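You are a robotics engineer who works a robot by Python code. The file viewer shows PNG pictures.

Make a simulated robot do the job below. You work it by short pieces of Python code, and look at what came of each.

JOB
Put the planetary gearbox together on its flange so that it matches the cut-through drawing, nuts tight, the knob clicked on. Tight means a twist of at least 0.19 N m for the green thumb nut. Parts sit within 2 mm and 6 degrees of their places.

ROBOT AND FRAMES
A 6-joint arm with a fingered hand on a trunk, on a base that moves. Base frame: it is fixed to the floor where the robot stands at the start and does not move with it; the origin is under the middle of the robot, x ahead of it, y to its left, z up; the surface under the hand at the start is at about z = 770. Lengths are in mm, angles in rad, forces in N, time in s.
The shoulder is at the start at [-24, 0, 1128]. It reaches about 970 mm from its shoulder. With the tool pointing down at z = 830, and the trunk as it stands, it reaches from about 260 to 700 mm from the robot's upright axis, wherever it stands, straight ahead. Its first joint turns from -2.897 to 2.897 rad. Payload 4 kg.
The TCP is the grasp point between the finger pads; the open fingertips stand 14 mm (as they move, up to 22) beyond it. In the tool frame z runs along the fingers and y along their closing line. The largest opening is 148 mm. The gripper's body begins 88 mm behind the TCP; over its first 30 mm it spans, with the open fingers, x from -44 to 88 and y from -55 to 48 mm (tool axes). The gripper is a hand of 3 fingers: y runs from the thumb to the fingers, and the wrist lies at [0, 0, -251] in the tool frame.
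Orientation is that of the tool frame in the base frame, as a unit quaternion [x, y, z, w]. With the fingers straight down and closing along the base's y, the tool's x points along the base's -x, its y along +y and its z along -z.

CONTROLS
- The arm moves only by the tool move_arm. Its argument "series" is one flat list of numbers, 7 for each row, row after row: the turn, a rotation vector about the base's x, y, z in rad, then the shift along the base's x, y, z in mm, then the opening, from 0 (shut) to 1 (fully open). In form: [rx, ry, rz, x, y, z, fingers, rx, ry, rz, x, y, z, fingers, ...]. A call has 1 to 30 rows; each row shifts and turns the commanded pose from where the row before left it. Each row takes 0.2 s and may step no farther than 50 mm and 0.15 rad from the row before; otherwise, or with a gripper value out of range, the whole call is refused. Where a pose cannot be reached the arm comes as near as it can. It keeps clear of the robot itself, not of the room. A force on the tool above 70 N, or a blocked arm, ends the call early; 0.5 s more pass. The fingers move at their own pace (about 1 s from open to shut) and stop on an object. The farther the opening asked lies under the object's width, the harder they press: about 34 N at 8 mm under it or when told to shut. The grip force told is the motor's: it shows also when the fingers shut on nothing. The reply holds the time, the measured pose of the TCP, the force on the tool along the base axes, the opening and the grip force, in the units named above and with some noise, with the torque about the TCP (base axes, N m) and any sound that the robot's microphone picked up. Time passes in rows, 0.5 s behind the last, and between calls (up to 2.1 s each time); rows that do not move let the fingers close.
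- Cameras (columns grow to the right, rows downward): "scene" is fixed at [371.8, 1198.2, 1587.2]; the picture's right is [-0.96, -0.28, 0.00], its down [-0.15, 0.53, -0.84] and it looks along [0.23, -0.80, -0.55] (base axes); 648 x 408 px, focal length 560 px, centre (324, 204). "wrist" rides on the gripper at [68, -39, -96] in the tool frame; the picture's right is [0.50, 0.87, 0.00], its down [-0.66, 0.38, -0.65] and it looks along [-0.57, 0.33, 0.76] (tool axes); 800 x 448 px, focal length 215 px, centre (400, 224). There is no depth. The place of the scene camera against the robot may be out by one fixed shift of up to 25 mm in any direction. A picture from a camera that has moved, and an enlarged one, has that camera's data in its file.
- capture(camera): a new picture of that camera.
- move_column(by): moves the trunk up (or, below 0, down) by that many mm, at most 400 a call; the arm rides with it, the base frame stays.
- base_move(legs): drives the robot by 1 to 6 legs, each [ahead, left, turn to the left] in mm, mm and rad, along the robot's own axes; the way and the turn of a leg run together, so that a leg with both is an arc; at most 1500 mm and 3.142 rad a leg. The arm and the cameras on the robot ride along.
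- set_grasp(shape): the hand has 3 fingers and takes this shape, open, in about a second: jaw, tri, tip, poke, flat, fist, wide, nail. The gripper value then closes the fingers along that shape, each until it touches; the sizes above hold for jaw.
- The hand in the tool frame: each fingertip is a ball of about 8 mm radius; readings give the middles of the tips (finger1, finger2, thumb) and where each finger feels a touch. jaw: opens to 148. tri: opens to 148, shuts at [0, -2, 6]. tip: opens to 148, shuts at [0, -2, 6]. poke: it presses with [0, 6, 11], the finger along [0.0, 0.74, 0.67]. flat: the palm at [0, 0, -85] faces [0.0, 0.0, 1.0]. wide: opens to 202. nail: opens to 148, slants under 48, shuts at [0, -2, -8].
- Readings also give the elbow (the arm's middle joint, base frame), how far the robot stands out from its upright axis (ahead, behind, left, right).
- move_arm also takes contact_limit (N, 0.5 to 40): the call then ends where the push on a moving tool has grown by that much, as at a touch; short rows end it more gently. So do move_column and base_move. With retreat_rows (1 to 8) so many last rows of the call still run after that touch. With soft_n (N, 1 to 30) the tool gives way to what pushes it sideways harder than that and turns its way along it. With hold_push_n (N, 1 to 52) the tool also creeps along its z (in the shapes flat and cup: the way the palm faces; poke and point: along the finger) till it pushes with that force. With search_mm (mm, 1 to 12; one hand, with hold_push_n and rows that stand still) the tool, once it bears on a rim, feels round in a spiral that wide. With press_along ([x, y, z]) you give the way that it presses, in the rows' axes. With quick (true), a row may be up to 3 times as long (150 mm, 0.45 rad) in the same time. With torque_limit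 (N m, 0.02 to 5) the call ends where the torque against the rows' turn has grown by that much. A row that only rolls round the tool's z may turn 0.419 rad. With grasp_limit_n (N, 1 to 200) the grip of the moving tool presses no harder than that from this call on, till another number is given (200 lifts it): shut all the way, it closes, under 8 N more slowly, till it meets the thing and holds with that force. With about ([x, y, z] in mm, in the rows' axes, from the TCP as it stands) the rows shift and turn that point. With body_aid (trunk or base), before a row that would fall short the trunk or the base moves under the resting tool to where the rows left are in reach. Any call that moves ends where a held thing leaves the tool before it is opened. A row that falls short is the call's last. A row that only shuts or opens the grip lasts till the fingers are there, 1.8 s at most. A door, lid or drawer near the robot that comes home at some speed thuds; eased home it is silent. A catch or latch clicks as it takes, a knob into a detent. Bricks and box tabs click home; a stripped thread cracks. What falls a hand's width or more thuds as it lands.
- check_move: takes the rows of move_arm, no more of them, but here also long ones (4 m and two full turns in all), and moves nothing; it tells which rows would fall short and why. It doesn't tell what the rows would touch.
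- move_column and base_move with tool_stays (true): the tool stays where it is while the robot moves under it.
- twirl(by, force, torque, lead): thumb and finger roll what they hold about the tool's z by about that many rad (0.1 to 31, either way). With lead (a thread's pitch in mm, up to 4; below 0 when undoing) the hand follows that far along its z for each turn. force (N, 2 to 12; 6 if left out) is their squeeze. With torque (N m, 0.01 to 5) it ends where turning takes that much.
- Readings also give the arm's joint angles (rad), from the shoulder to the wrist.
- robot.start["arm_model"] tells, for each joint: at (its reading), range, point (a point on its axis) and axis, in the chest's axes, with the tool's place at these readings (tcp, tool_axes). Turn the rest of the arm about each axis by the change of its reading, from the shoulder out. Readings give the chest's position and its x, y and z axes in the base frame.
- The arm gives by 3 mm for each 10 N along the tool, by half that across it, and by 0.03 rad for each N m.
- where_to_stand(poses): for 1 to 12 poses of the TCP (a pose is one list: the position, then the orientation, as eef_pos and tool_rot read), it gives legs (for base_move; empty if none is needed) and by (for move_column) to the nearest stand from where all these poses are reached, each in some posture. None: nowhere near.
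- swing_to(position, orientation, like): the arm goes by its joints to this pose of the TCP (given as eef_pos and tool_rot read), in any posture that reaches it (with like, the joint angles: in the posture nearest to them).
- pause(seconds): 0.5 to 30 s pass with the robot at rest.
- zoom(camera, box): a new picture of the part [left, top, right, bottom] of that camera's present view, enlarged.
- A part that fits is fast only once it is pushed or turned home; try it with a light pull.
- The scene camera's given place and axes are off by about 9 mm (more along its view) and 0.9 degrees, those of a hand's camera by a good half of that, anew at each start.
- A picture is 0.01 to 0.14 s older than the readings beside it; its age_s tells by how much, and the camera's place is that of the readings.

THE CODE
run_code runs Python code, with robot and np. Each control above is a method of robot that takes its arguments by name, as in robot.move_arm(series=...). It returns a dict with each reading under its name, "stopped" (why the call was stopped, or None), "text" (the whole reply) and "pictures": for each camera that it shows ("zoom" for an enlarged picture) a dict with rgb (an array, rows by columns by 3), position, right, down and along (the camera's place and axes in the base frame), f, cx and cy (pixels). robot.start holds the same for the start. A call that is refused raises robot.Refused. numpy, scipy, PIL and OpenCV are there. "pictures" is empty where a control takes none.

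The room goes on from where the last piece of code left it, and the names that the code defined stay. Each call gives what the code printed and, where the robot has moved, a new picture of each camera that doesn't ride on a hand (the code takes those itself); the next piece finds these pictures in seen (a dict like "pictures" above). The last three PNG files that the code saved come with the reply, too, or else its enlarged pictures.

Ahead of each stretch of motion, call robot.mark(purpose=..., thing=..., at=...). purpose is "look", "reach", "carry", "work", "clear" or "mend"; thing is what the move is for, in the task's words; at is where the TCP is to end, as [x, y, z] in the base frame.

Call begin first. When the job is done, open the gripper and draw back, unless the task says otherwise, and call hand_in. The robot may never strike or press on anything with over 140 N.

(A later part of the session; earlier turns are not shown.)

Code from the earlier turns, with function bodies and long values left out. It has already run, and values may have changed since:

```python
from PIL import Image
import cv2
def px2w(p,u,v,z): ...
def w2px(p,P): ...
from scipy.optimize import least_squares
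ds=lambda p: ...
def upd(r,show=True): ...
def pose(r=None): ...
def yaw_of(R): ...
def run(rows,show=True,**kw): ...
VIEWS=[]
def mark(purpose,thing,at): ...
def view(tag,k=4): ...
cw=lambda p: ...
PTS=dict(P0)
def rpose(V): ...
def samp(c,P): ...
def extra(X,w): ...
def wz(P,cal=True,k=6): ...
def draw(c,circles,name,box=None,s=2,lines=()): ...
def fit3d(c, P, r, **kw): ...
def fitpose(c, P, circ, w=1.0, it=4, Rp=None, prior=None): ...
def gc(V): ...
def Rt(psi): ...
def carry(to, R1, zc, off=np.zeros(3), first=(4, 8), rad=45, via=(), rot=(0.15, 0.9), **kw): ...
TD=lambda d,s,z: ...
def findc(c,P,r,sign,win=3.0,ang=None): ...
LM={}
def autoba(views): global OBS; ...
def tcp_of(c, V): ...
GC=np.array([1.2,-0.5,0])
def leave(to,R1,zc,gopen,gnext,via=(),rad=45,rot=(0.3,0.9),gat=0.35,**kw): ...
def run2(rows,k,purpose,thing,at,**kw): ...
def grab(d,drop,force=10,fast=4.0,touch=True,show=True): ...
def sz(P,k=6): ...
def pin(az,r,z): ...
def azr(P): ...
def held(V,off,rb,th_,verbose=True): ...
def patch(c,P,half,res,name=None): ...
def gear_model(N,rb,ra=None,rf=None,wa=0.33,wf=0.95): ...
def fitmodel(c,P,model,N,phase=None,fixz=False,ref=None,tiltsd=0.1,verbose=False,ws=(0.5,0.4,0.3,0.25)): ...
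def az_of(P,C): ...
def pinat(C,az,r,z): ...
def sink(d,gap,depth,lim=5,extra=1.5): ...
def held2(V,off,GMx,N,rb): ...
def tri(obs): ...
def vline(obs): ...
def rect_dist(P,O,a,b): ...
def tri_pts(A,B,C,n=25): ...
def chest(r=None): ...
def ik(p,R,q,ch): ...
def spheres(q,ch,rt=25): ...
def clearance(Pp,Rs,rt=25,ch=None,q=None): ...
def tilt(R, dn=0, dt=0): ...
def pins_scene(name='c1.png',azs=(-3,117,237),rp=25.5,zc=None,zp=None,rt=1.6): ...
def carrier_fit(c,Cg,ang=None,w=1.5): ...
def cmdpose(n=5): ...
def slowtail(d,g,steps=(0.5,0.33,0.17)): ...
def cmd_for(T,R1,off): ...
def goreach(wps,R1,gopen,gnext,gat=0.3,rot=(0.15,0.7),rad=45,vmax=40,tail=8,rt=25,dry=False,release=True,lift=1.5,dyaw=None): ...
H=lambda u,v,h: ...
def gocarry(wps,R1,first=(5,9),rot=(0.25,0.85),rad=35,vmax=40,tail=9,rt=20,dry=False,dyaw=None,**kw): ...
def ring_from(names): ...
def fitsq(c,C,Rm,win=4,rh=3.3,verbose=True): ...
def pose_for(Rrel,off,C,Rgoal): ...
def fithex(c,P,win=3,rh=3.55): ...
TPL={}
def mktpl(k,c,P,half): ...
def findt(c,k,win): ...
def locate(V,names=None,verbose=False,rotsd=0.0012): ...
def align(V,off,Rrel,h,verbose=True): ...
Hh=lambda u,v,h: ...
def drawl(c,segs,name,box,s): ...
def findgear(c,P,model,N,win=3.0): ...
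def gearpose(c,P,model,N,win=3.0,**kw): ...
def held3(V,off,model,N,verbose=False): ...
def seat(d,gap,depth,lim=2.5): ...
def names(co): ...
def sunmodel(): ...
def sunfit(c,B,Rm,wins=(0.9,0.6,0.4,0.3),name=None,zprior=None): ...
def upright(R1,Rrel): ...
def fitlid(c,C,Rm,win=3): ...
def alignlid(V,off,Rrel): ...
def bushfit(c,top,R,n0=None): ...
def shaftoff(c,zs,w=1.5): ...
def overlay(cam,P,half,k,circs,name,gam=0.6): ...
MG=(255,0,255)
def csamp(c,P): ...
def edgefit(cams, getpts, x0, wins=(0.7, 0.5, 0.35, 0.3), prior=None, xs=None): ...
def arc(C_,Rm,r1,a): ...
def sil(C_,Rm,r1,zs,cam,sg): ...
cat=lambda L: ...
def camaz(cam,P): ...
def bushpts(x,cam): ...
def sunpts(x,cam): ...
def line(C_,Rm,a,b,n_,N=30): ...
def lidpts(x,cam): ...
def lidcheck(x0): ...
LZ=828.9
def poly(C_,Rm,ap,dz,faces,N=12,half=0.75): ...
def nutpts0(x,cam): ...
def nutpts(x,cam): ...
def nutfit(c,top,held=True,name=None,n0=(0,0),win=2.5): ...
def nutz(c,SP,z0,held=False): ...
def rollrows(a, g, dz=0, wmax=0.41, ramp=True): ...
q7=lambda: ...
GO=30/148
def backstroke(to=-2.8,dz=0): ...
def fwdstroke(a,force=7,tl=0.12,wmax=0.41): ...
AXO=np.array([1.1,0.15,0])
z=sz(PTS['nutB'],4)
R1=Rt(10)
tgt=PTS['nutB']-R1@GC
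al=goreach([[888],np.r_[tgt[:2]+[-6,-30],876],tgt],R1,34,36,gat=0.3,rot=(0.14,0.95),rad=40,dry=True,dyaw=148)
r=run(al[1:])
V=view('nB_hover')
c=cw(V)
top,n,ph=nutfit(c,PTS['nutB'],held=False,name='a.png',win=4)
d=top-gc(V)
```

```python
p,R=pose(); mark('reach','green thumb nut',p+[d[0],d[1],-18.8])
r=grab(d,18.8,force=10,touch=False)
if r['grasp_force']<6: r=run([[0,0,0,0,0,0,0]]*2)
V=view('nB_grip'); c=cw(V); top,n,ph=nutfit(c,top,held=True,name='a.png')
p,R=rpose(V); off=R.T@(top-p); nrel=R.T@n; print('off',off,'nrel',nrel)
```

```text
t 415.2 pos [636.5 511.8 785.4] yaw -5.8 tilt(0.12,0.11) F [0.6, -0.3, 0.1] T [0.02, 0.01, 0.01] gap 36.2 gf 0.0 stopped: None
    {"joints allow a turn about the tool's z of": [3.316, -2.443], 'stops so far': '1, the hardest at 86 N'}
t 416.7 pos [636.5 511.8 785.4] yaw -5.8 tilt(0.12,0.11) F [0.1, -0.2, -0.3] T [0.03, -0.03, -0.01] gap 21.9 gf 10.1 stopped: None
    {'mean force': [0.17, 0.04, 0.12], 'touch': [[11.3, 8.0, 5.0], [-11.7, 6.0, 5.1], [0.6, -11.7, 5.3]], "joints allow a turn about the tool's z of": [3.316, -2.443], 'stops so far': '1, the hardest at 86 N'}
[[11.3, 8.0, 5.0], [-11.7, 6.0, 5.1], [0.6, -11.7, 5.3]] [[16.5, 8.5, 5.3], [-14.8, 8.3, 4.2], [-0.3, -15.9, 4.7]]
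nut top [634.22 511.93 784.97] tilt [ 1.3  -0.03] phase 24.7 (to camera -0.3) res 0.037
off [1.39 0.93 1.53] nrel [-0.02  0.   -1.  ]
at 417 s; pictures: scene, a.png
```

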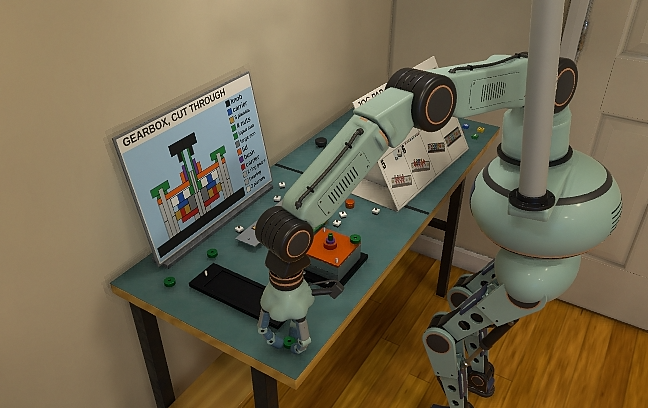

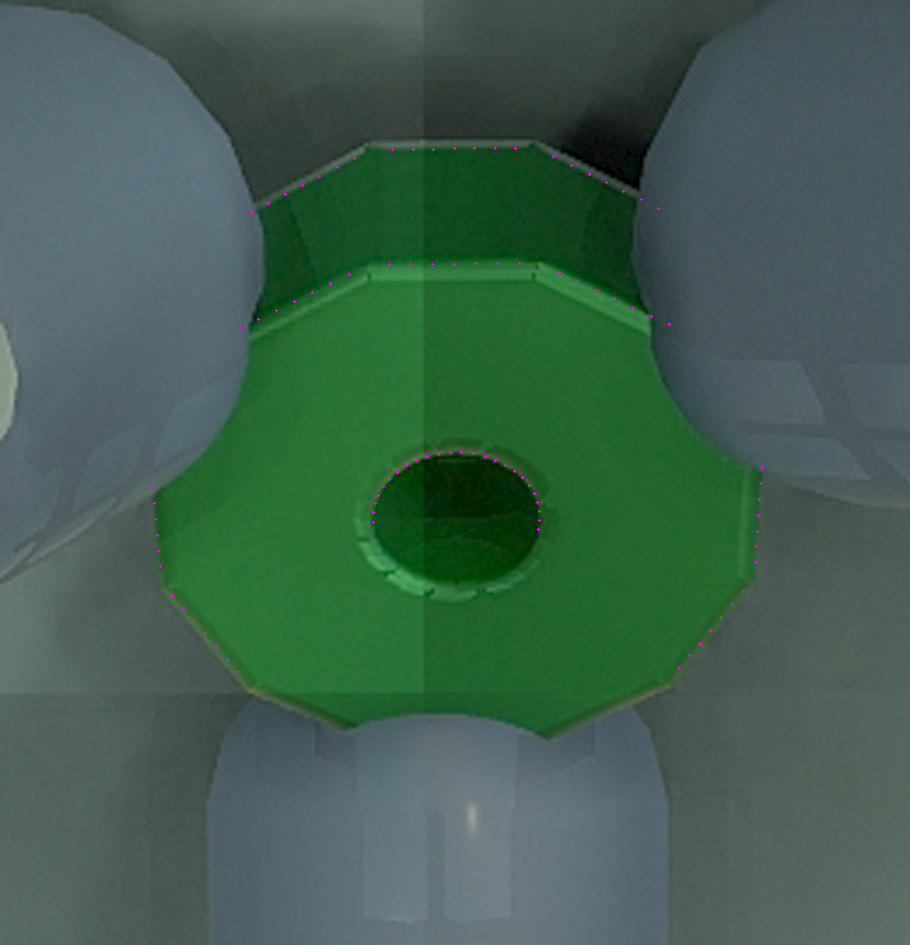

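```python
SP=PTS['studFL']; R1=Rt(40); tgt=SP+[0,0,13+11]-R1@off
mark('carry','green thumb nut',tgt)
p=pose()[0]
r=gocarry([[850],np.r_[p[:2]+0.45*(tgt-p)[:2],884],np.r_[tgt[:2],884],tgt],R1,first=(5,9),rot=(0.1,0.8),rad=40,tail=8)
V=view('nB_over'); c,good=locate(V,verbose=True); pt,Rr=tcp_of(c,V)
top,n,ph=nutfit(c,pt+Rr@off,held=True,name='a.png'); print('stud - nut bottom',SP-(top-13*n))
Image.fromarray(cv2.resize(V['rgb'],(1200,672),interpolation=cv2.INTER_AREA)).save('b.png')
```

```text
{'card': (252.3, 'camera', 10), 'gusset': (310.1, 'upper', 0), 'wall': (367.2, 'wrist', 10), 'board': (328.7, 'finger', 10)} ikerr 0.0 q min [-1.22  0.67  0.    0.81 -0.2   0.62 -1.06] max [-1.07  1.25  0.    1.78 -0.14  1.05 -0.45]
t 419.8 pos [600.9 317.5 863.7] yaw 24.7 tilt(0.02,-0.11) F [0.2, 0.5, 0.6] T [-0.03, 0.01, 0.0] gap 21.4 gf 10.4 stopped: None
    {'touch': [[10.2, 6.5, 5.4], [-10.8, 7.4, 5.7], [-0.7, -10.8, 4.8]], "joints allow a turn about the tool's z of": [4.014, -1.92], 'stops so far': '1, the hardest at 86 N'}
nB_over 9 of 10 dv [-2.04 -1.91 -1.83  0.54  1.75  0.83] rms 0.30 ['pcb1', 'pcb2', 'pcb3', 'pcb4', 'pcb5', 'pcb7', 'panelL', 'studFR', 'studBR']
nut top [599.35 317.91 863.46] tilt [ 1.51 -0.04] phase 25.3 (to camera -0.1) res 0.028
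stud - nut bottom [ -1.02  -1.32 -12.34]
at 420 s; pictures: scene, a.png, b.png
```

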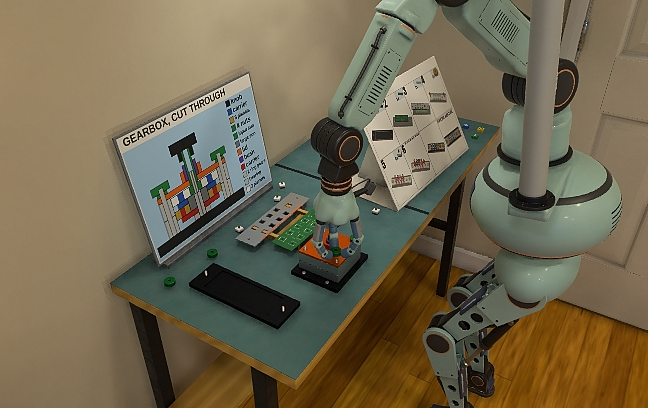

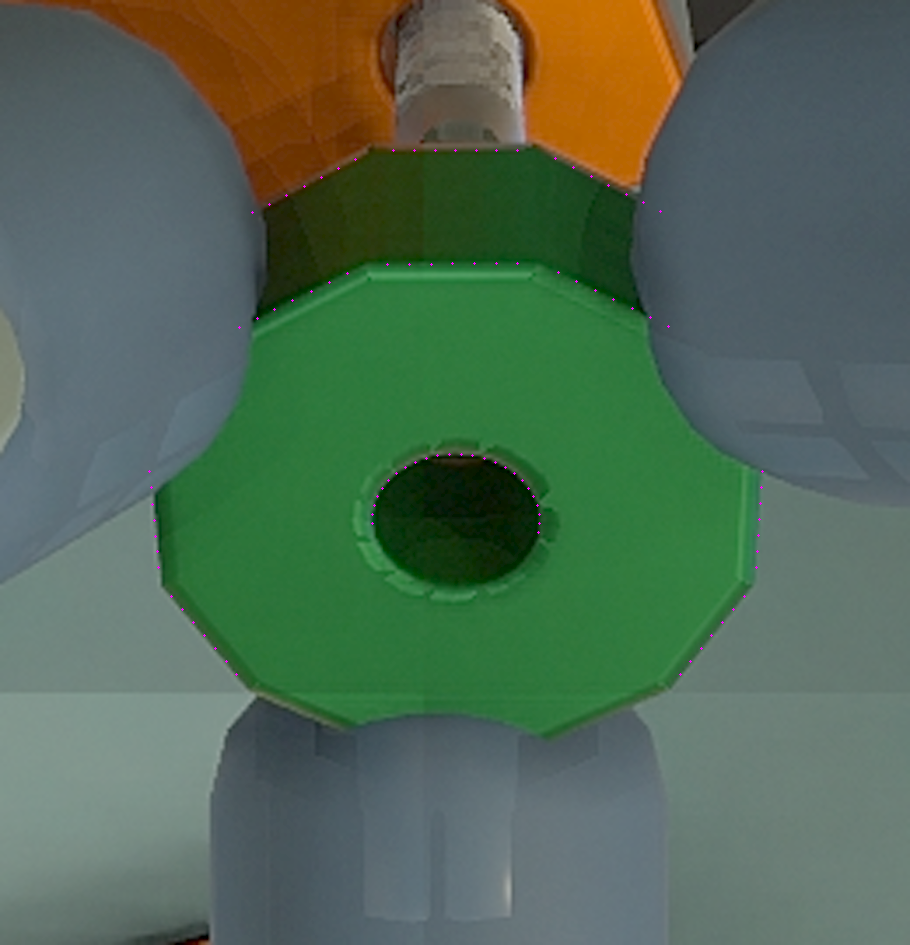

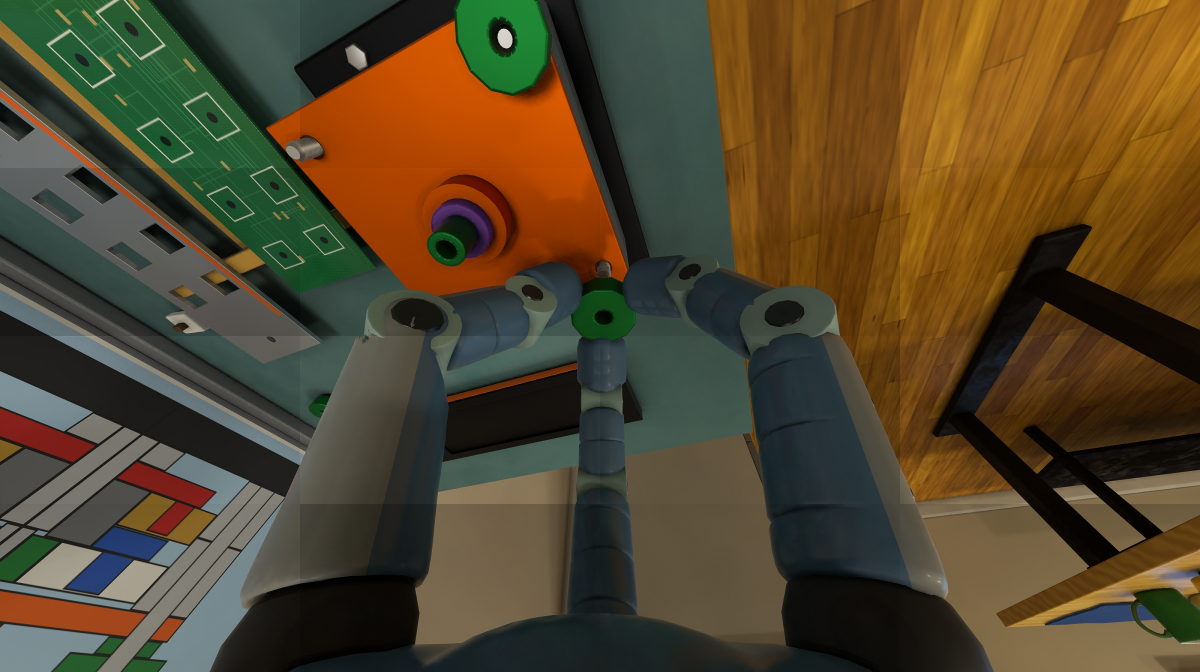

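```python
overlay(c,SP+[0,0,-4],(60,60),8,[(SP,[0,0,1],1.98,MG),(SP-[0,0,1],[0,0,1],3.0,MG),(np.r_[SP[:2],LZ],[0,0,1],3.0,(0,255,255))],'a.png')
z=sz(SP,6); overlay(z,SP+[0,0,5],(90,70),6,[(SP,[0,0,1],1.98,MG),(top,n,12.2,MG),(top-13*n,n,12.2,MG)],'b.png')
print(findc(z,SP,1.98,-1,win=2))
```

```text
(array([595.66, 318.39, 838.12]), 1.85, 0.6, 0.008)
at 420 s; pictures: a.png, b.png
```

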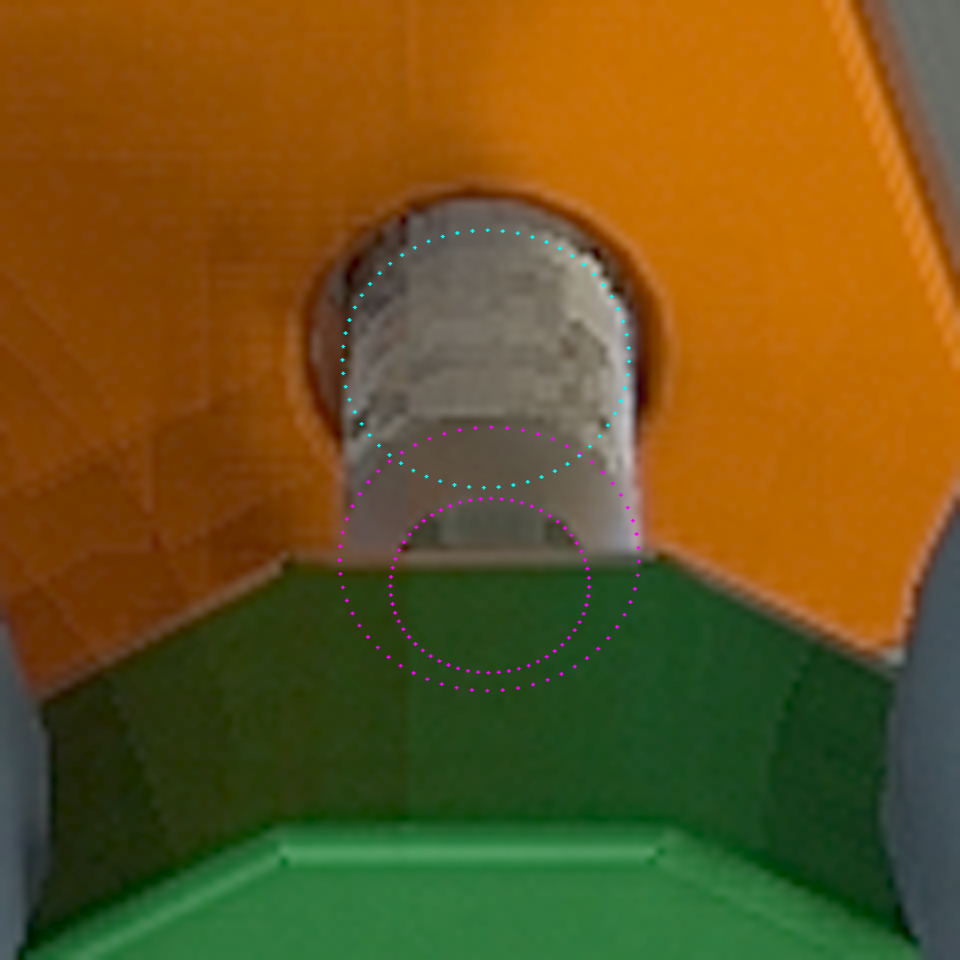

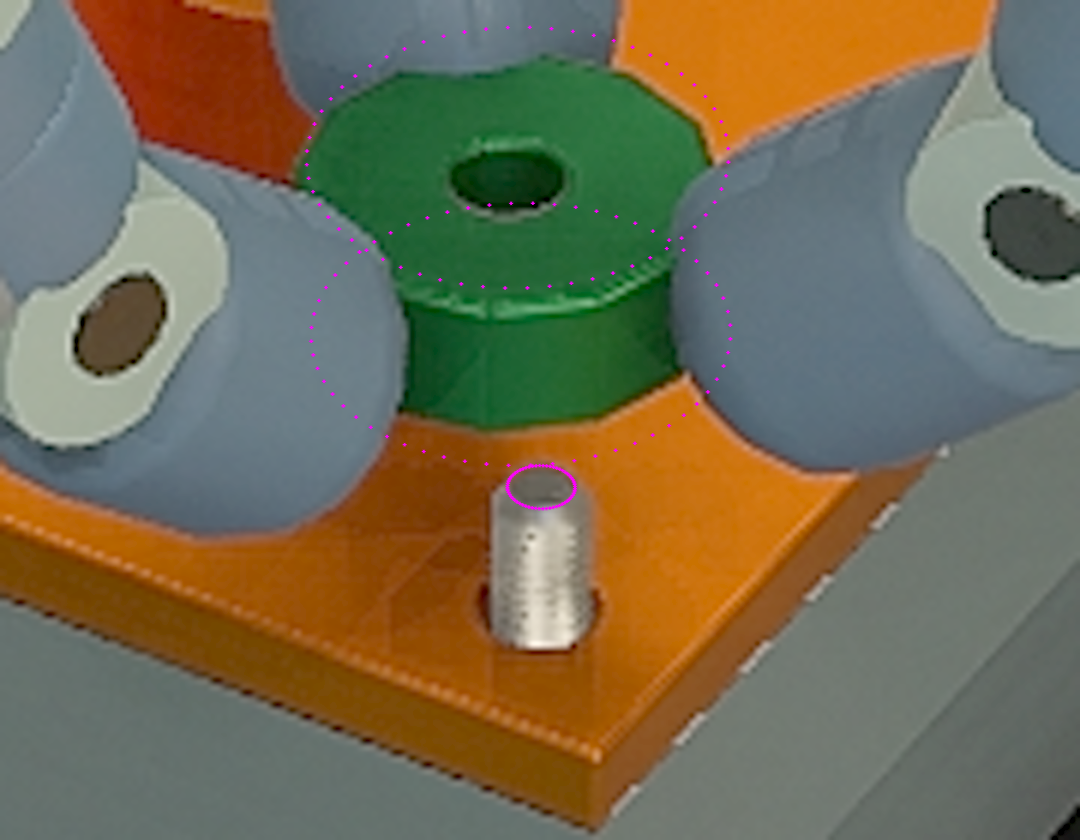

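```python
def nutjoint(c,z,top,n,ph):
    # bore circle in the scene zoom + wrist ray
    f=findc(z,top,3.5,0,win=2.5); ray=top-c['position']; ray/=np.linalg.norm(ray)
    u=w2px(z,f[0]); s=least_squares(lambda t:w2px(z,top+t[0]*ray)-u,[0.]); 
    print('bore fit',f[1:], 'along ray %.2f'%s.x[0],'resid px',s.fun); return top+s.x[0]*ray
t2=nutjoint(c,z,top,n,ph); print(t2, SP-(t2-13*n), SP-(t2-[0,0,13]))
overlay(z,SP+[0,0,15],(70,50),7,[(t2,n,3.4,MG),(t2,n,12.2,MG),(t2-10*n,n,12.2,MG)],'b.png')
```

```text
bore fit (3.33, 0.62, 0.038) along ray 1.35 resid px [-0.2  -0.11]
[599.82 318.58 862.38] [ -1.48  -1.99 -11.26] [ -1.82  -1.98 -11.26]
at 420 s; pictures: b.png
```

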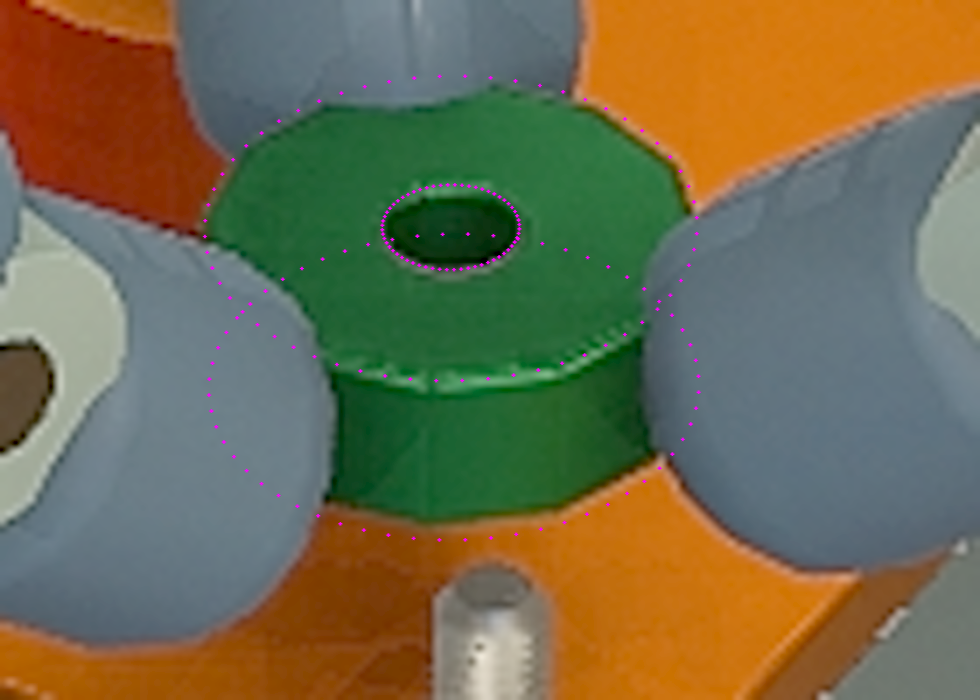

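```python
p=pose()[0]; mark('carry','green thumb nut',p+[-1.6,-2.0,-16.5])
rows=[[0,0,0,-1.0,-1.2,-4,0],[0,0,0,-0.6,-0.8,-4,0],[0,0,0,0,0,-2.3,0]]+[[0,0,0,0,0,-1.5,0]]*5
r=run(rows,contact_limit=2.0)
V=view('nB_down'); c,good=locate(V,verbose=True); pt,Rr=tcp_of(c,V)
top,n,ph=nutfit(c,pt+Rr@off,held=True,name='a.png'); z=sz(SP,6); t2=nutjoint(c,z,top,n,ph); print(t2,'stud - nut bottom',SP-(t2-13*n))
overlay(z,SP+[0,0,5],(70,50),7,[(t2,n,3.4,MG),(t2,n,12.2,MG),(SP,[0,0,1],1.98,MG)],'b.png')
```

```text
t 421.9 pos [597.7 314.1 849.7] yaw 24.7 tilt(0.02,-0.11) F [0.0, 1.5, -0.3] T [0.02, -0.03, 0.01] gap 20.8 gf 10.2 stopped: stopped in row 8: the force on the tool changed by as much as was asked; the commanded pose now lies on the row's line, as far along as the tool got
    {'touch': [[11.5, 6.7, 4.7], [-11.3, 6.6, 5.2], [0.8, -9.9, 5.0]], "joints allow a turn about the tool's z of": [4.014, -1.92], 'stops so far': '1, the hardest at 86 N', 'stopped in row 8': "the force on the tool changed by as much as was asked; the commanded pose now lies on the row's line, as far along as the tool got"}
nB_down 9 of 10 dv [-1.93 -0.34  1.01  1.55  0.27  0.52] rms 0.31 ['pcb1', 'pcb2', 'pcb3', 'pcb4', 'pcb5', 'pcb7', 'panelL', 'studFR', 'studBR']
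nut top [597.74 315.59 848.65] tilt [1.38 0.06] phase 25.7 (to camera -0.1) res 0.03
bore fit (3.24, 0.65, 0.037) along ray 1.31 resid px [-0.48 -0.26]
[598.19 316.24 847.61] stud - nut bottom [0.12 0.37 3.51]
at 422 s; pictures: scene, a.png, b.png
```

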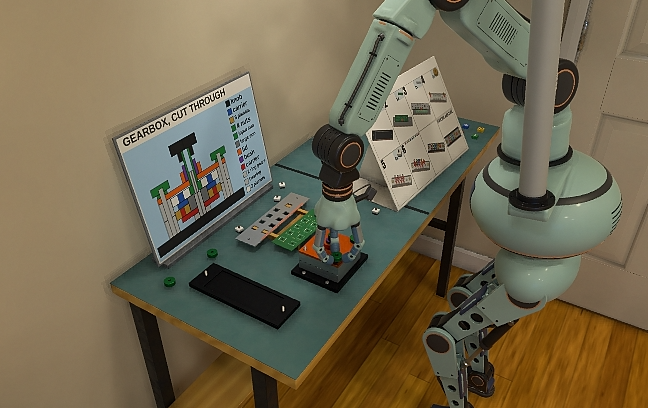

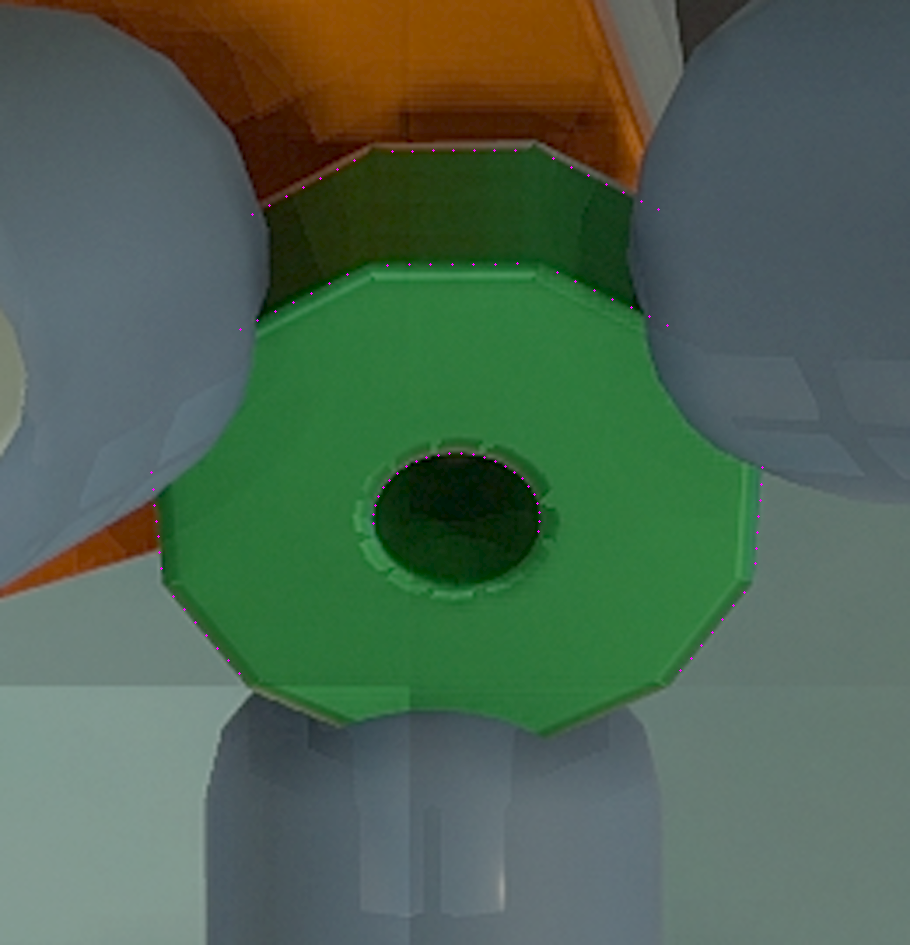

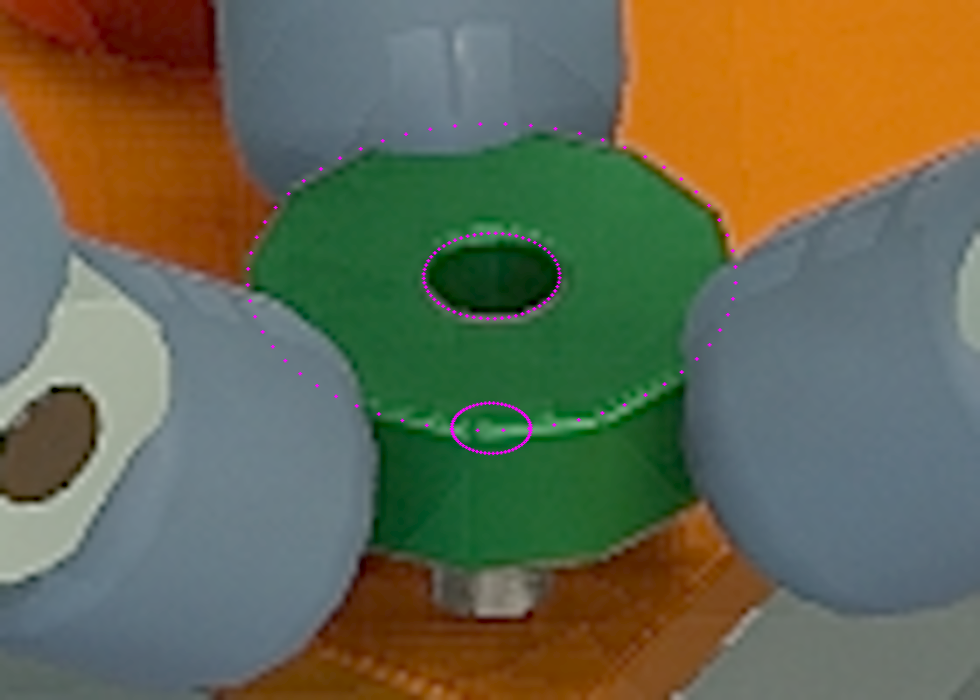

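```python
p=pose()[0]; mark('work','green thumb nut',p+[0.2,0.8,-2.6])
a0=q7(); a=2.83-a0
r=run([[0,0,0,0.2,0.8,-1.2,0],[0,0,0,0,0,-0.8,0]]+rollrows(a,0,-a/(2*np.pi)),torque_limit=0.12); TURN=q7()-a0; print(TURN)
def nutstate(tag,z0):
    V=view(tag); c,good=locate(V,verbose=True); pt,Rr=tcp_of(c,V); x=nutz(c,SP,z0)
    ax=pt+Rr@AXO; print('hand axis - stud',(ax-SP)[:2],'nut top at tool z %.1f'%(pt[2]-x[0])); return V,c,pt,Rr,x
V,c,pt,Rr,x=nutstate('nB_t1',845.5)
z=sz(SP,6); overlay(z,SP+[0,0,5],(70,50),7,[(np.r_[SP[:2],x[0]],[0,0,1],3.4,MG),(np.r_[SP[:2],x[0]],[0,0,1],12.2,MG)],'b.png')
```

```text
t 424.8 pos [597.9 316.  846.4] yaw 162.6 tilt(-0.34,0.05) F [-2.5, 3.0, 1.7] T [0.04, 0.04, -0.02] gap 21.9 gf 10.1 stopped: None
    {'touch': [[10.7, 5.7, 5.2], [-12.3, 4.2, 6.8], [0.4, -12.7, 4.8]], "joints allow a turn about the tool's z of": [0.175, -5.76], 'stops so far': '1, the hardest at 86 N'}
3.8729999999999998
nB_t1 4 of 5 dv [ 3.14  4.56  0.11  0.82 -1.49 -1.51] rms 0.61 ['pcb6', 'studBL', 'hexFL', 'hexBL']
nut top z 845.18 (3.28 over its seat) phase 11.7 score 0.48 0.098
hand axis - stud [ 1.24 -0.27] nut top at tool z 2.0
at 425 s; pictures: scene, b.png
```

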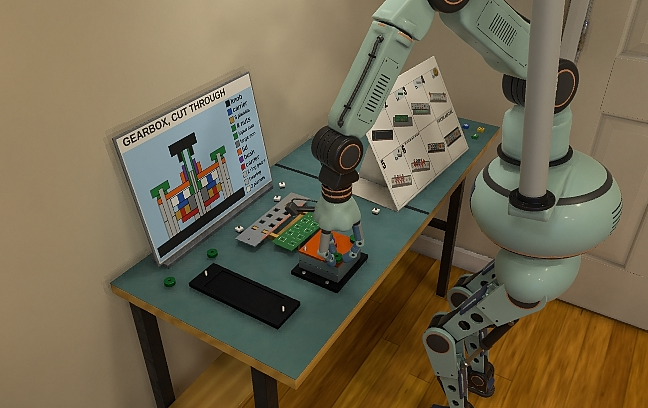

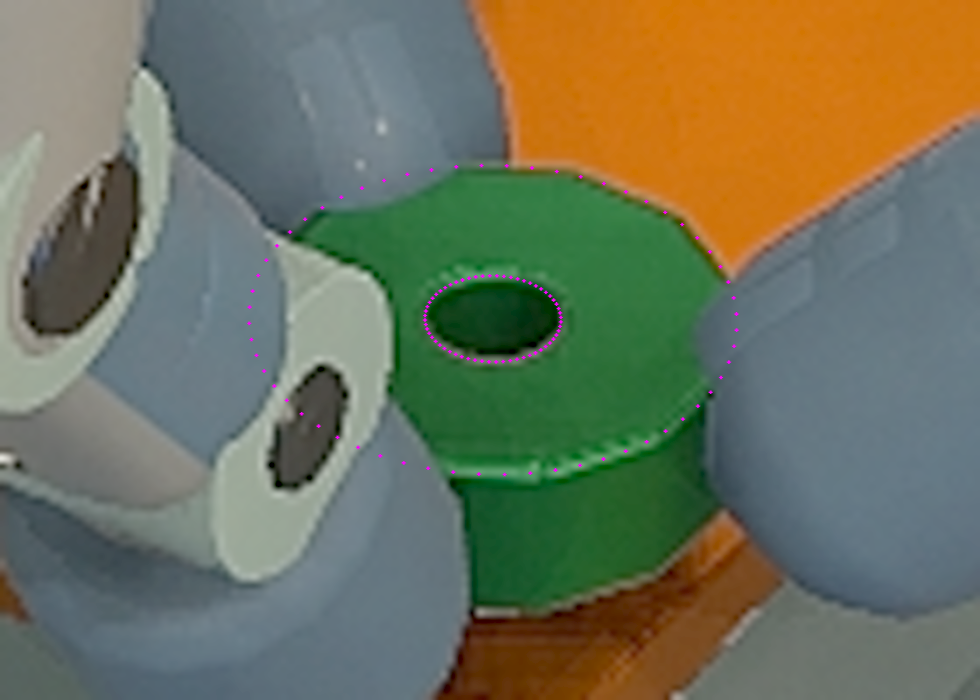

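```python
def cycle(a_to=2.84,back=-2.84,corr=(0,0,0),force=7,tl=0.12,wmax=0.41):
    rows=[[0,0,0,0,0,0,GO]]
    rr=rollrows(back-q7(),GO,corr[2])
    if abs(corr[0])+abs(corr[1])>0:
        a1=-0.12*np.sign(back-q7()); rr=[[0,0,a1,corr[0],corr[1],0,GO]]+rollrows(back-q7()+a1,GO,corr[2])
    run(rows+rr,show=False); a0=q7(); r=fwdstroke(a_to-a0,force=force,tl=tl,wmax=wmax); return r,q7()-a0
p=pose()[0]; mark('work','green thumb nut',p+[-0.7,0.4,-2.7])
for i in range(3):
    r,da=cycle(corr=(-0.7,0.4,0) if i==0 else (0,0,0)); TURN+=da
    V,c,pt,Rr,x=nutstate('nB_t%d'%(i+2),x[0]-0.9); print('TURN',TURN/(2*np.pi))
    if r['stopped'] or not 0.8<pt[2]-x[0]<3.8 or np.linalg.norm((pt+Rr@AXO-SP)[:2])>2.2: break
z=sz(SP,6); overlay(z,SP+[0,0,5],(70,50),7,[(np.r_[SP[:2],x[0]],[0,0,1],3.4,MG),(np.r_[SP[:2],x[0]],[0,0,1],12.2,MG)],'b.png')
```

```text
gap 23.1 gf 4.8 F [-0.51, 0.33, 0.39]
t 434.8 pos [597.  314.4 844.8] yaw 161.9 tilt(-0.15,-0.21) F [0.5, -0.1, 1.8] T [0.06, -0.01, 0.05] gap 22.0 gf 5.2 stopped: None
    {'touch': [[9.3, 6.3, 4.9], [-10.4, 6.0, 6.0], [0.5, -13.9, 5.2]], "joints allow a turn about the tool's z of": [0.175, -5.76], 'stops so far': '1, the hardest at 86 N'}
turned 5.68
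nB_t2 4 of 5 dv [-0.47  1.1  -1.19  0.1   0.15 -0.71] rms 0.25 ['studBL', 'studBR', 'hexFL', 'hexBL']
nut top z 844.98 (3.08 over its seat) phase 15.0 score 0.49 0.093
hand axis - stud [ 0.76 -0.96] nut top at tool z 0.7
TURN 1.5205663262999682
at 435 s; pictures: scene, b.png
```

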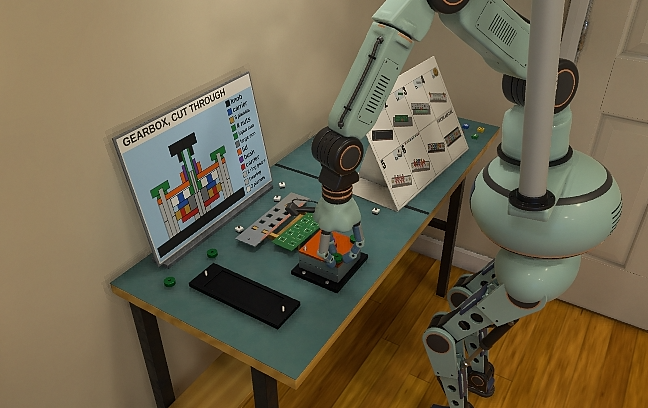

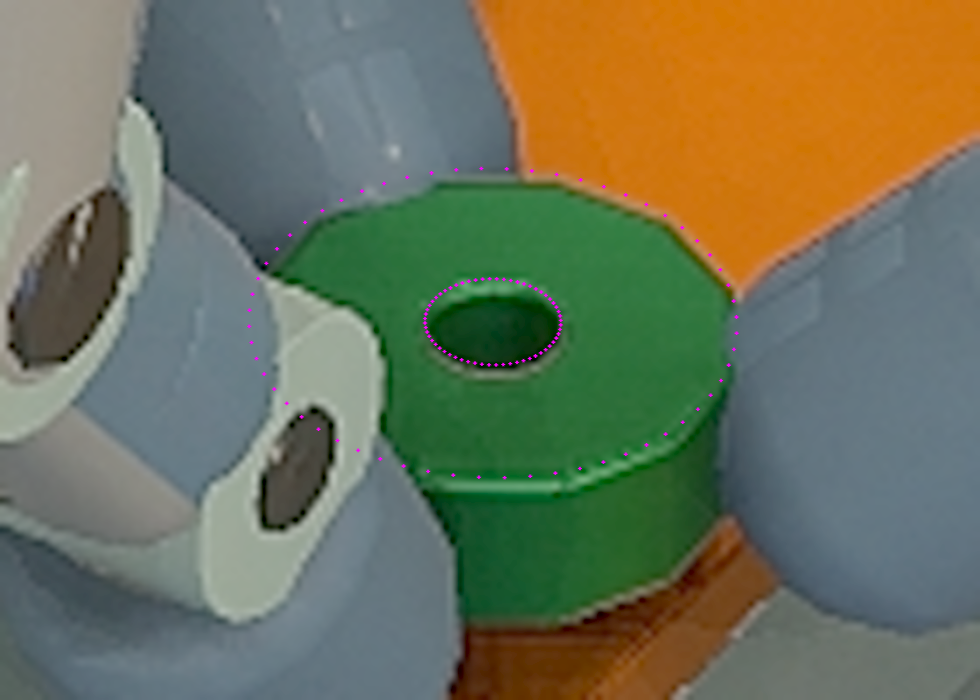

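```python
def nutzs(SP,z0,name=None):
    z=sz(SP,6); f=findc(z,np.r_[SP[:2],z0],3.5,0,win=2.5); u=w2px(z,f[0])
    s=least_squares(lambda t:w2px(z,np.r_[SP[:2],t[0]])-u,[z0]); print('scene: nut top %.2f (%.2f over seat)'%(s.x[0],s.x[0]-13-LZ),'resid px',s.fun,f[1:])
    if name: overlay(z,SP+[0,0,5],(70,50),7,[(np.r_[SP[:2],s.x[0]],[0,0,1],3.4,MG),(np.r_[SP[:2],s.x[0]],[0,0,1],12.2,MG)],name)
    return s.x[0]
nz=nutzs(SP,844.3)
p=pose()[0]; mark('work','green thumb nut',p+[0,0,-0.8])
for i in range(2):
    r,da=cycle(corr=(0,0,0.6)); TURN+=da
    nz=nutzs(SP,nz-0.9,'b.png'); print('TURN',TURN/(2*np.pi),'TCP over nut top %.1f'%(pose()[0][2]-nz))
    if r['stopped'] or not 0<pose()[0][2]-nz<3.5: break
V,c,pt,Rr,x=nutstate('nB_t4',nz)
```

```text
scene: nut top 844.24 (2.34 over seat) resid px [-0.38 -0.01] (3.16, 0.73, 0.038)
gap 18.3 gf 4.5 F [0.07, 0.17, 0.12]
t 443.6 pos [598.4 315.6 843.1] yaw 162.2 tilt(-0.08,0.24) F [-2.8, 0.6, 21.0] T [0.15, -0.08, 0.0] gap 16.5 gf 5.4 stopped: None
    {"joints allow a turn about the tool's z of": [0.175, -5.76], 'stops so far': '1, the hardest at 86 N'}
turned 5.67
scene: nut top 843.34 (1.44 over seat) resid px [-0.52 -0.01] (3.18, 0.68, 0.038)
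TURN 2.423770628346474 TCP over nut top -0.2
nB_t4 4 of 5 dv [0.36 4.47 0.87 1.31 0.5  0.13] rms 0.41 ['studBL', 'studBR', 'hexFL', 'hexBL']
nut top z 843.85 (1.95 over its seat) phase 13.0 score 0.41 0.087
hand axis - stud [ 1.19 -1.17] nut top at tool z -0.1
at 444 s; pictures: scene, b.png
```

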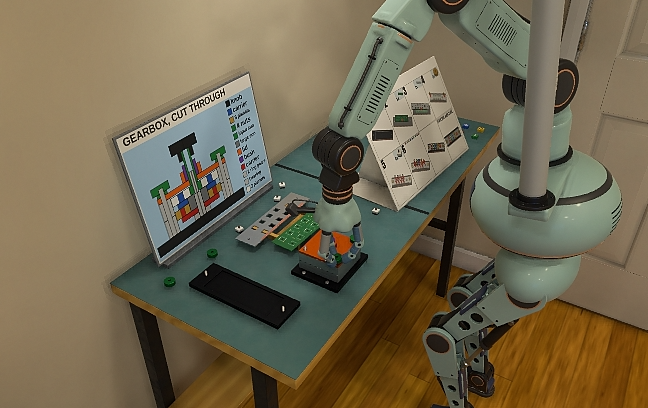

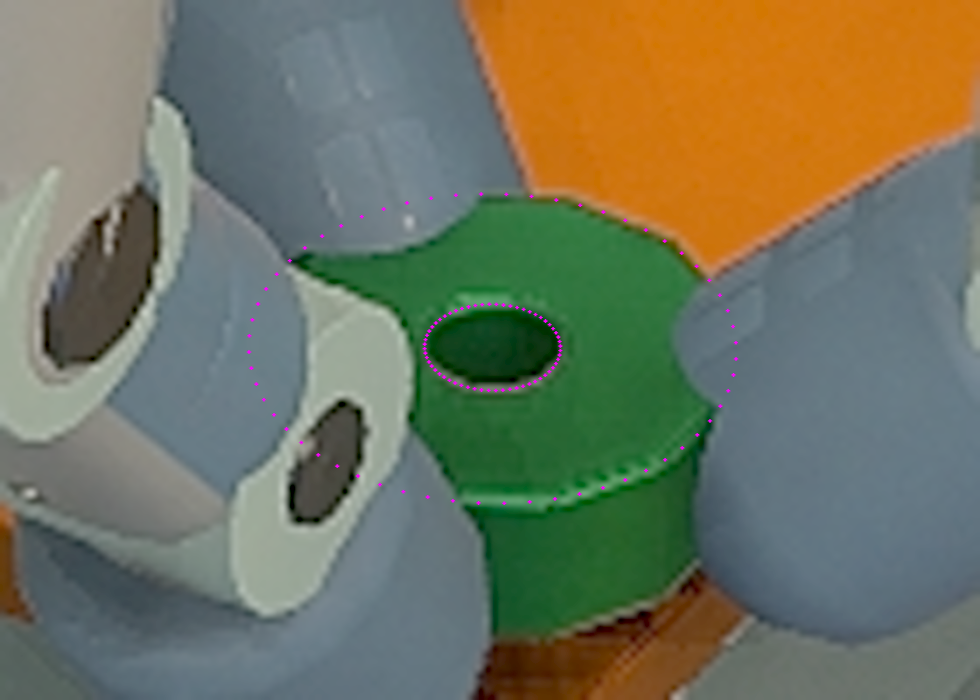

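```python
r=upd(robot.pause(seconds=0.5)); print(r['fingertips'],r.get('touch')); print(cmdpose(5))
V=VIEWS[-1]; u=w2px(c,np.r_[SP[:2],nz]).astype(int); o=V['rgb'][u[1]-220:u[1]+230,u[0]-300:u[0]+300]; Image.fromarray((255*(cv2.resize(o,None,fx=2,fy=2,interpolation=cv2.INTER_CUBIC)/255.)**0.6).astype(np.uint8)).save('a.png')
```

```text
t 444.2 pos [598.  315.3 843. ] yaw 162.4 tilt(-0.06,0.36) F [1.4, 0.6, 1.2] T [0.01, 0.01, 0.02] gap 16.1 gf 5.1 stopped: None
    {'mean force': [-0.17, 0.83, 3.86], 'touch': [[9.5, 5.1, 5.2], [-10.6, 5.6, 5.5], [0.4, -13.0, 5.5]], 'stops so far': '1, the hardest at 86 N'}
[[12.3, 7.5, 4.7], [-13.3, 7.1, 4.9], [0.2, -15.6, 5.8]] [[9.5, 5.1, 5.2], [-10.6, 5.6, 5.5], [0.4, -13.0, 5.5]]
[597.43 315.1  843.06]
at 444 s; pictures: scene, a.png
```

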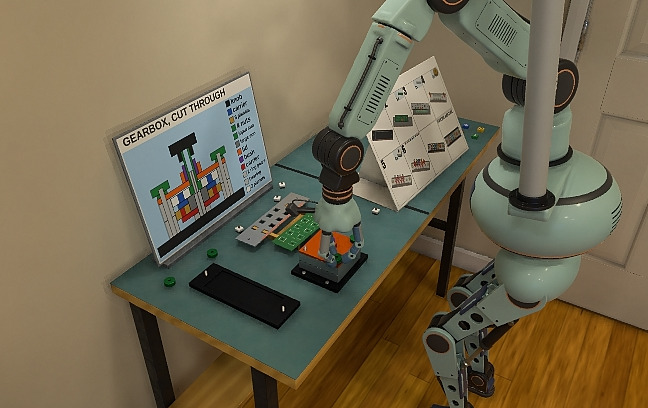

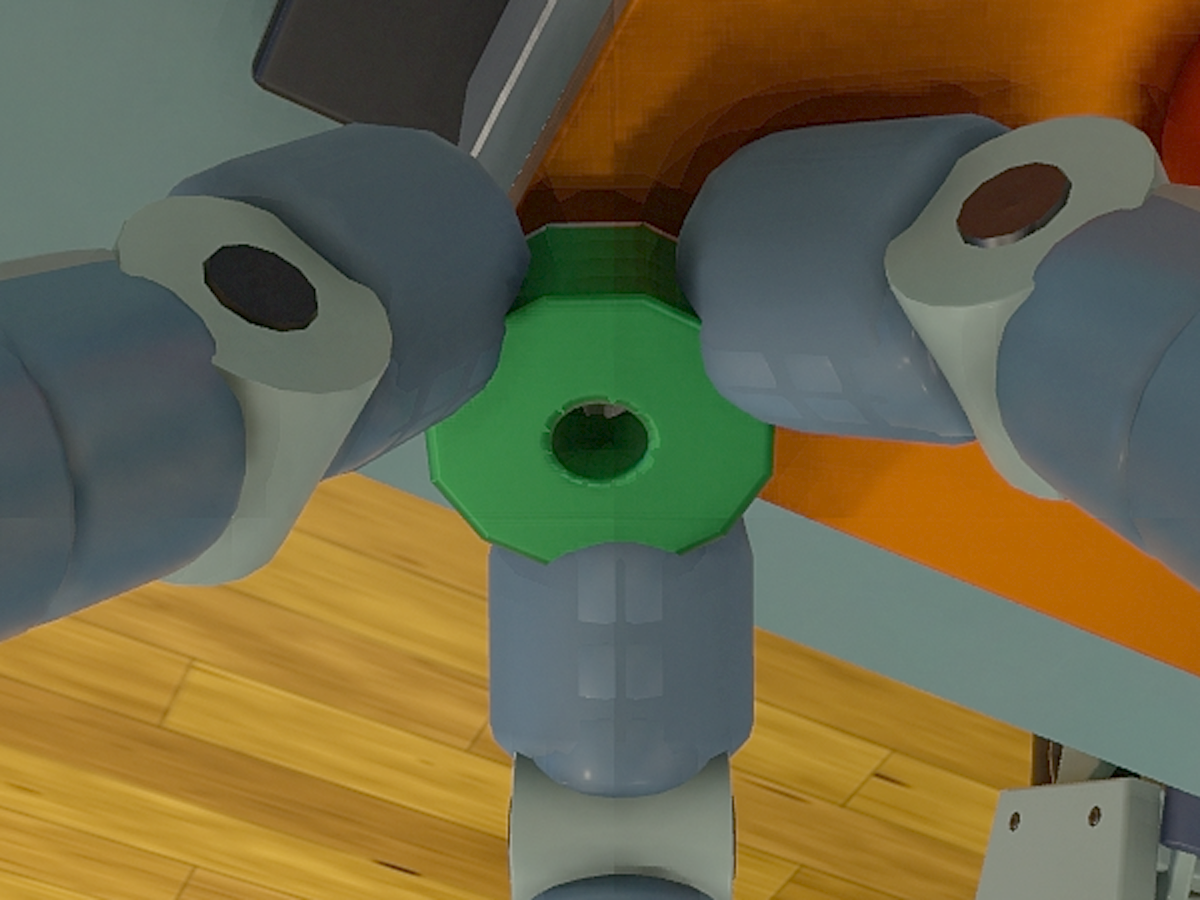

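```python
p=pose()[0]; mark('work','green thumb nut',p+[-0.5,0.4,1.2])
r,da=cycle(corr=(-0.5,0.4,2.1)); TURN+=da
nz=nutzs(SP,nz-0.9,'b.png'); print('TURN',TURN/(2*np.pi),'TCP over nut top %.1f'%(pose()[0][2]-nz)); print(cmdpose(5))
V,c,pt,Rr,x=nutstate('nB_t5',nz)
```

```text
gap 20.1 gf 4.9 F [-0.17, 0.12, 0.31]
t 453.3 pos [596.3 315.6 844.8] yaw 162.4 tilt(-0.10,0.13) F [0.3, -1.9, 0.8] T [-0.02, 0.0, 0.04] gap 21.0 gf 5.3 stopped: None
    {'touch': [[10.2, 8.2, 6.1], [-9.6, 7.0, 6.1], [0.6, -10.8, 6.1]], "joints allow a turn about the tool's z of": [0.175, -5.76], 'stops so far': '1, the hardest at 86 N'}
turned 5.67
scene: nut top 842.43 (0.53 over seat) resid px [-0.39 -0.01] (3.15, 0.71, 0.039)
TURN 3.3263383106206126 TCP over nut top 2.4
[597.04 315.7  844.7 ]
nB_t5 4 of 5 dv [-0.14  2.09 -0.61  0.51  1.21 -0.16] rms 0.17 ['studBL', 'studBR', 'hexFL', 'hexBL']
nut top z 843.06 (1.16 over its seat) phase 16.3 score 0.48 0.124
hand axis - stud [ 0.3  -0.23] nut top at tool z 1.8
at 453 s; pictures: scene, b.png
```

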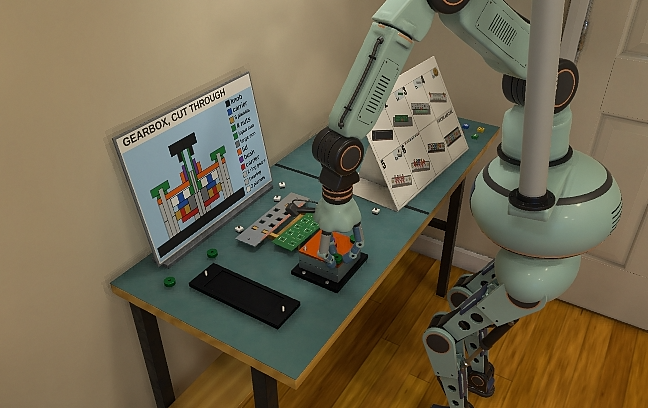

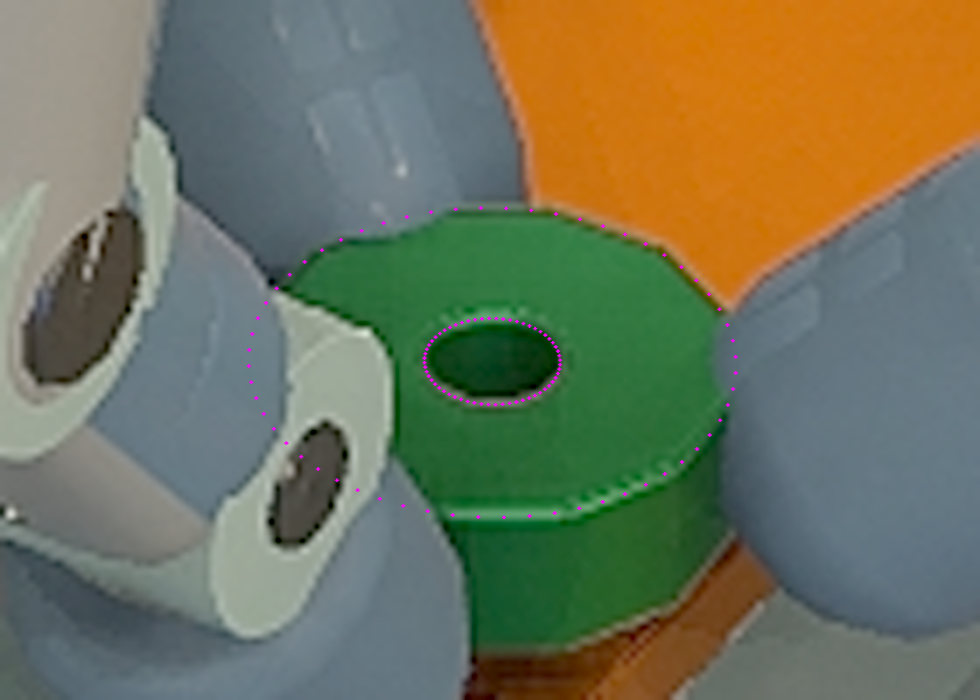

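```python
nutzs(PTS['studFR'],841.8)
p=pose()[0]; mark('work','green thumb nut',p+[0,0,-0.9])
r,da=cycle(a_to=2.4,corr=(0,0,-0.2),force=11,tl=0.11,wmax=0.25); TURN+=da
nz=nutzs(SP,nz-0.6,'b.png'); print('TURN',TURN/(2*np.pi),'TCP over nut top %.1f'%(pose()[0][2]-nz),'q7',q7()); print(cmdpose(5)); print(r['fingertips'])
V,c,pt,Rr,x=nutstate('nB_t6',nz)
```

```text
scene: nut top 842.05 (0.15 over seat) resid px [-0.13 -0.  ] (3.4, 0.5, 0.014)
gap 17.0 gf 10.4 F [-0.24, 0.42, 0.67]
t 464.2 pos [596.2 317.  844.3] yaw -172.5 tilt(-0.23,-0.01) F [-0.6, -0.8, -2.5] T [-0.01, -0.01, 0.04] gap 15.6 gf 11.4 stopped: None
    {'touch': [[10.8, 5.6, 4.9], [-11.2, 6.7, 5.1], [0.4, -11.6, 5.3]], "joints allow a turn about the tool's z of": [0.524, -5.411], 'stops so far': '1, the hardest at 86 N'}
turned 5.24
scene: nut top 843.55 (1.65 over seat) resid px [1.48 0.02] (3.38, 0.61, 0.02)
TURN 4.161265142080696 TCP over nut top 0.7 q7 2.398
[597.17 315.53 844.27]
[[12.4, 6.9, 4.7], [-12.8, 7.5, 5.0], [-0.1, -15.5, 4.7]]
nB_t6 11 of 12 dv [-1.06 -0.54  1.36 -0.11 -0.16 -0.11] rms 0.46 ['pcb1', 'pcb2', 'pcb3', 'pcb4', 'pcb5', 'pcb7', 'studFL', 'studBL', 'studBR', 'hexFL', 'hexBL']
nut top z 841.86 (-0.04 over its seat) phase 14.1 score 0.37 0.066
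hand axis - stud [ 0.38 -0.32] nut top at tool z 2.3
at 464 s; pictures: scene, b.png
```

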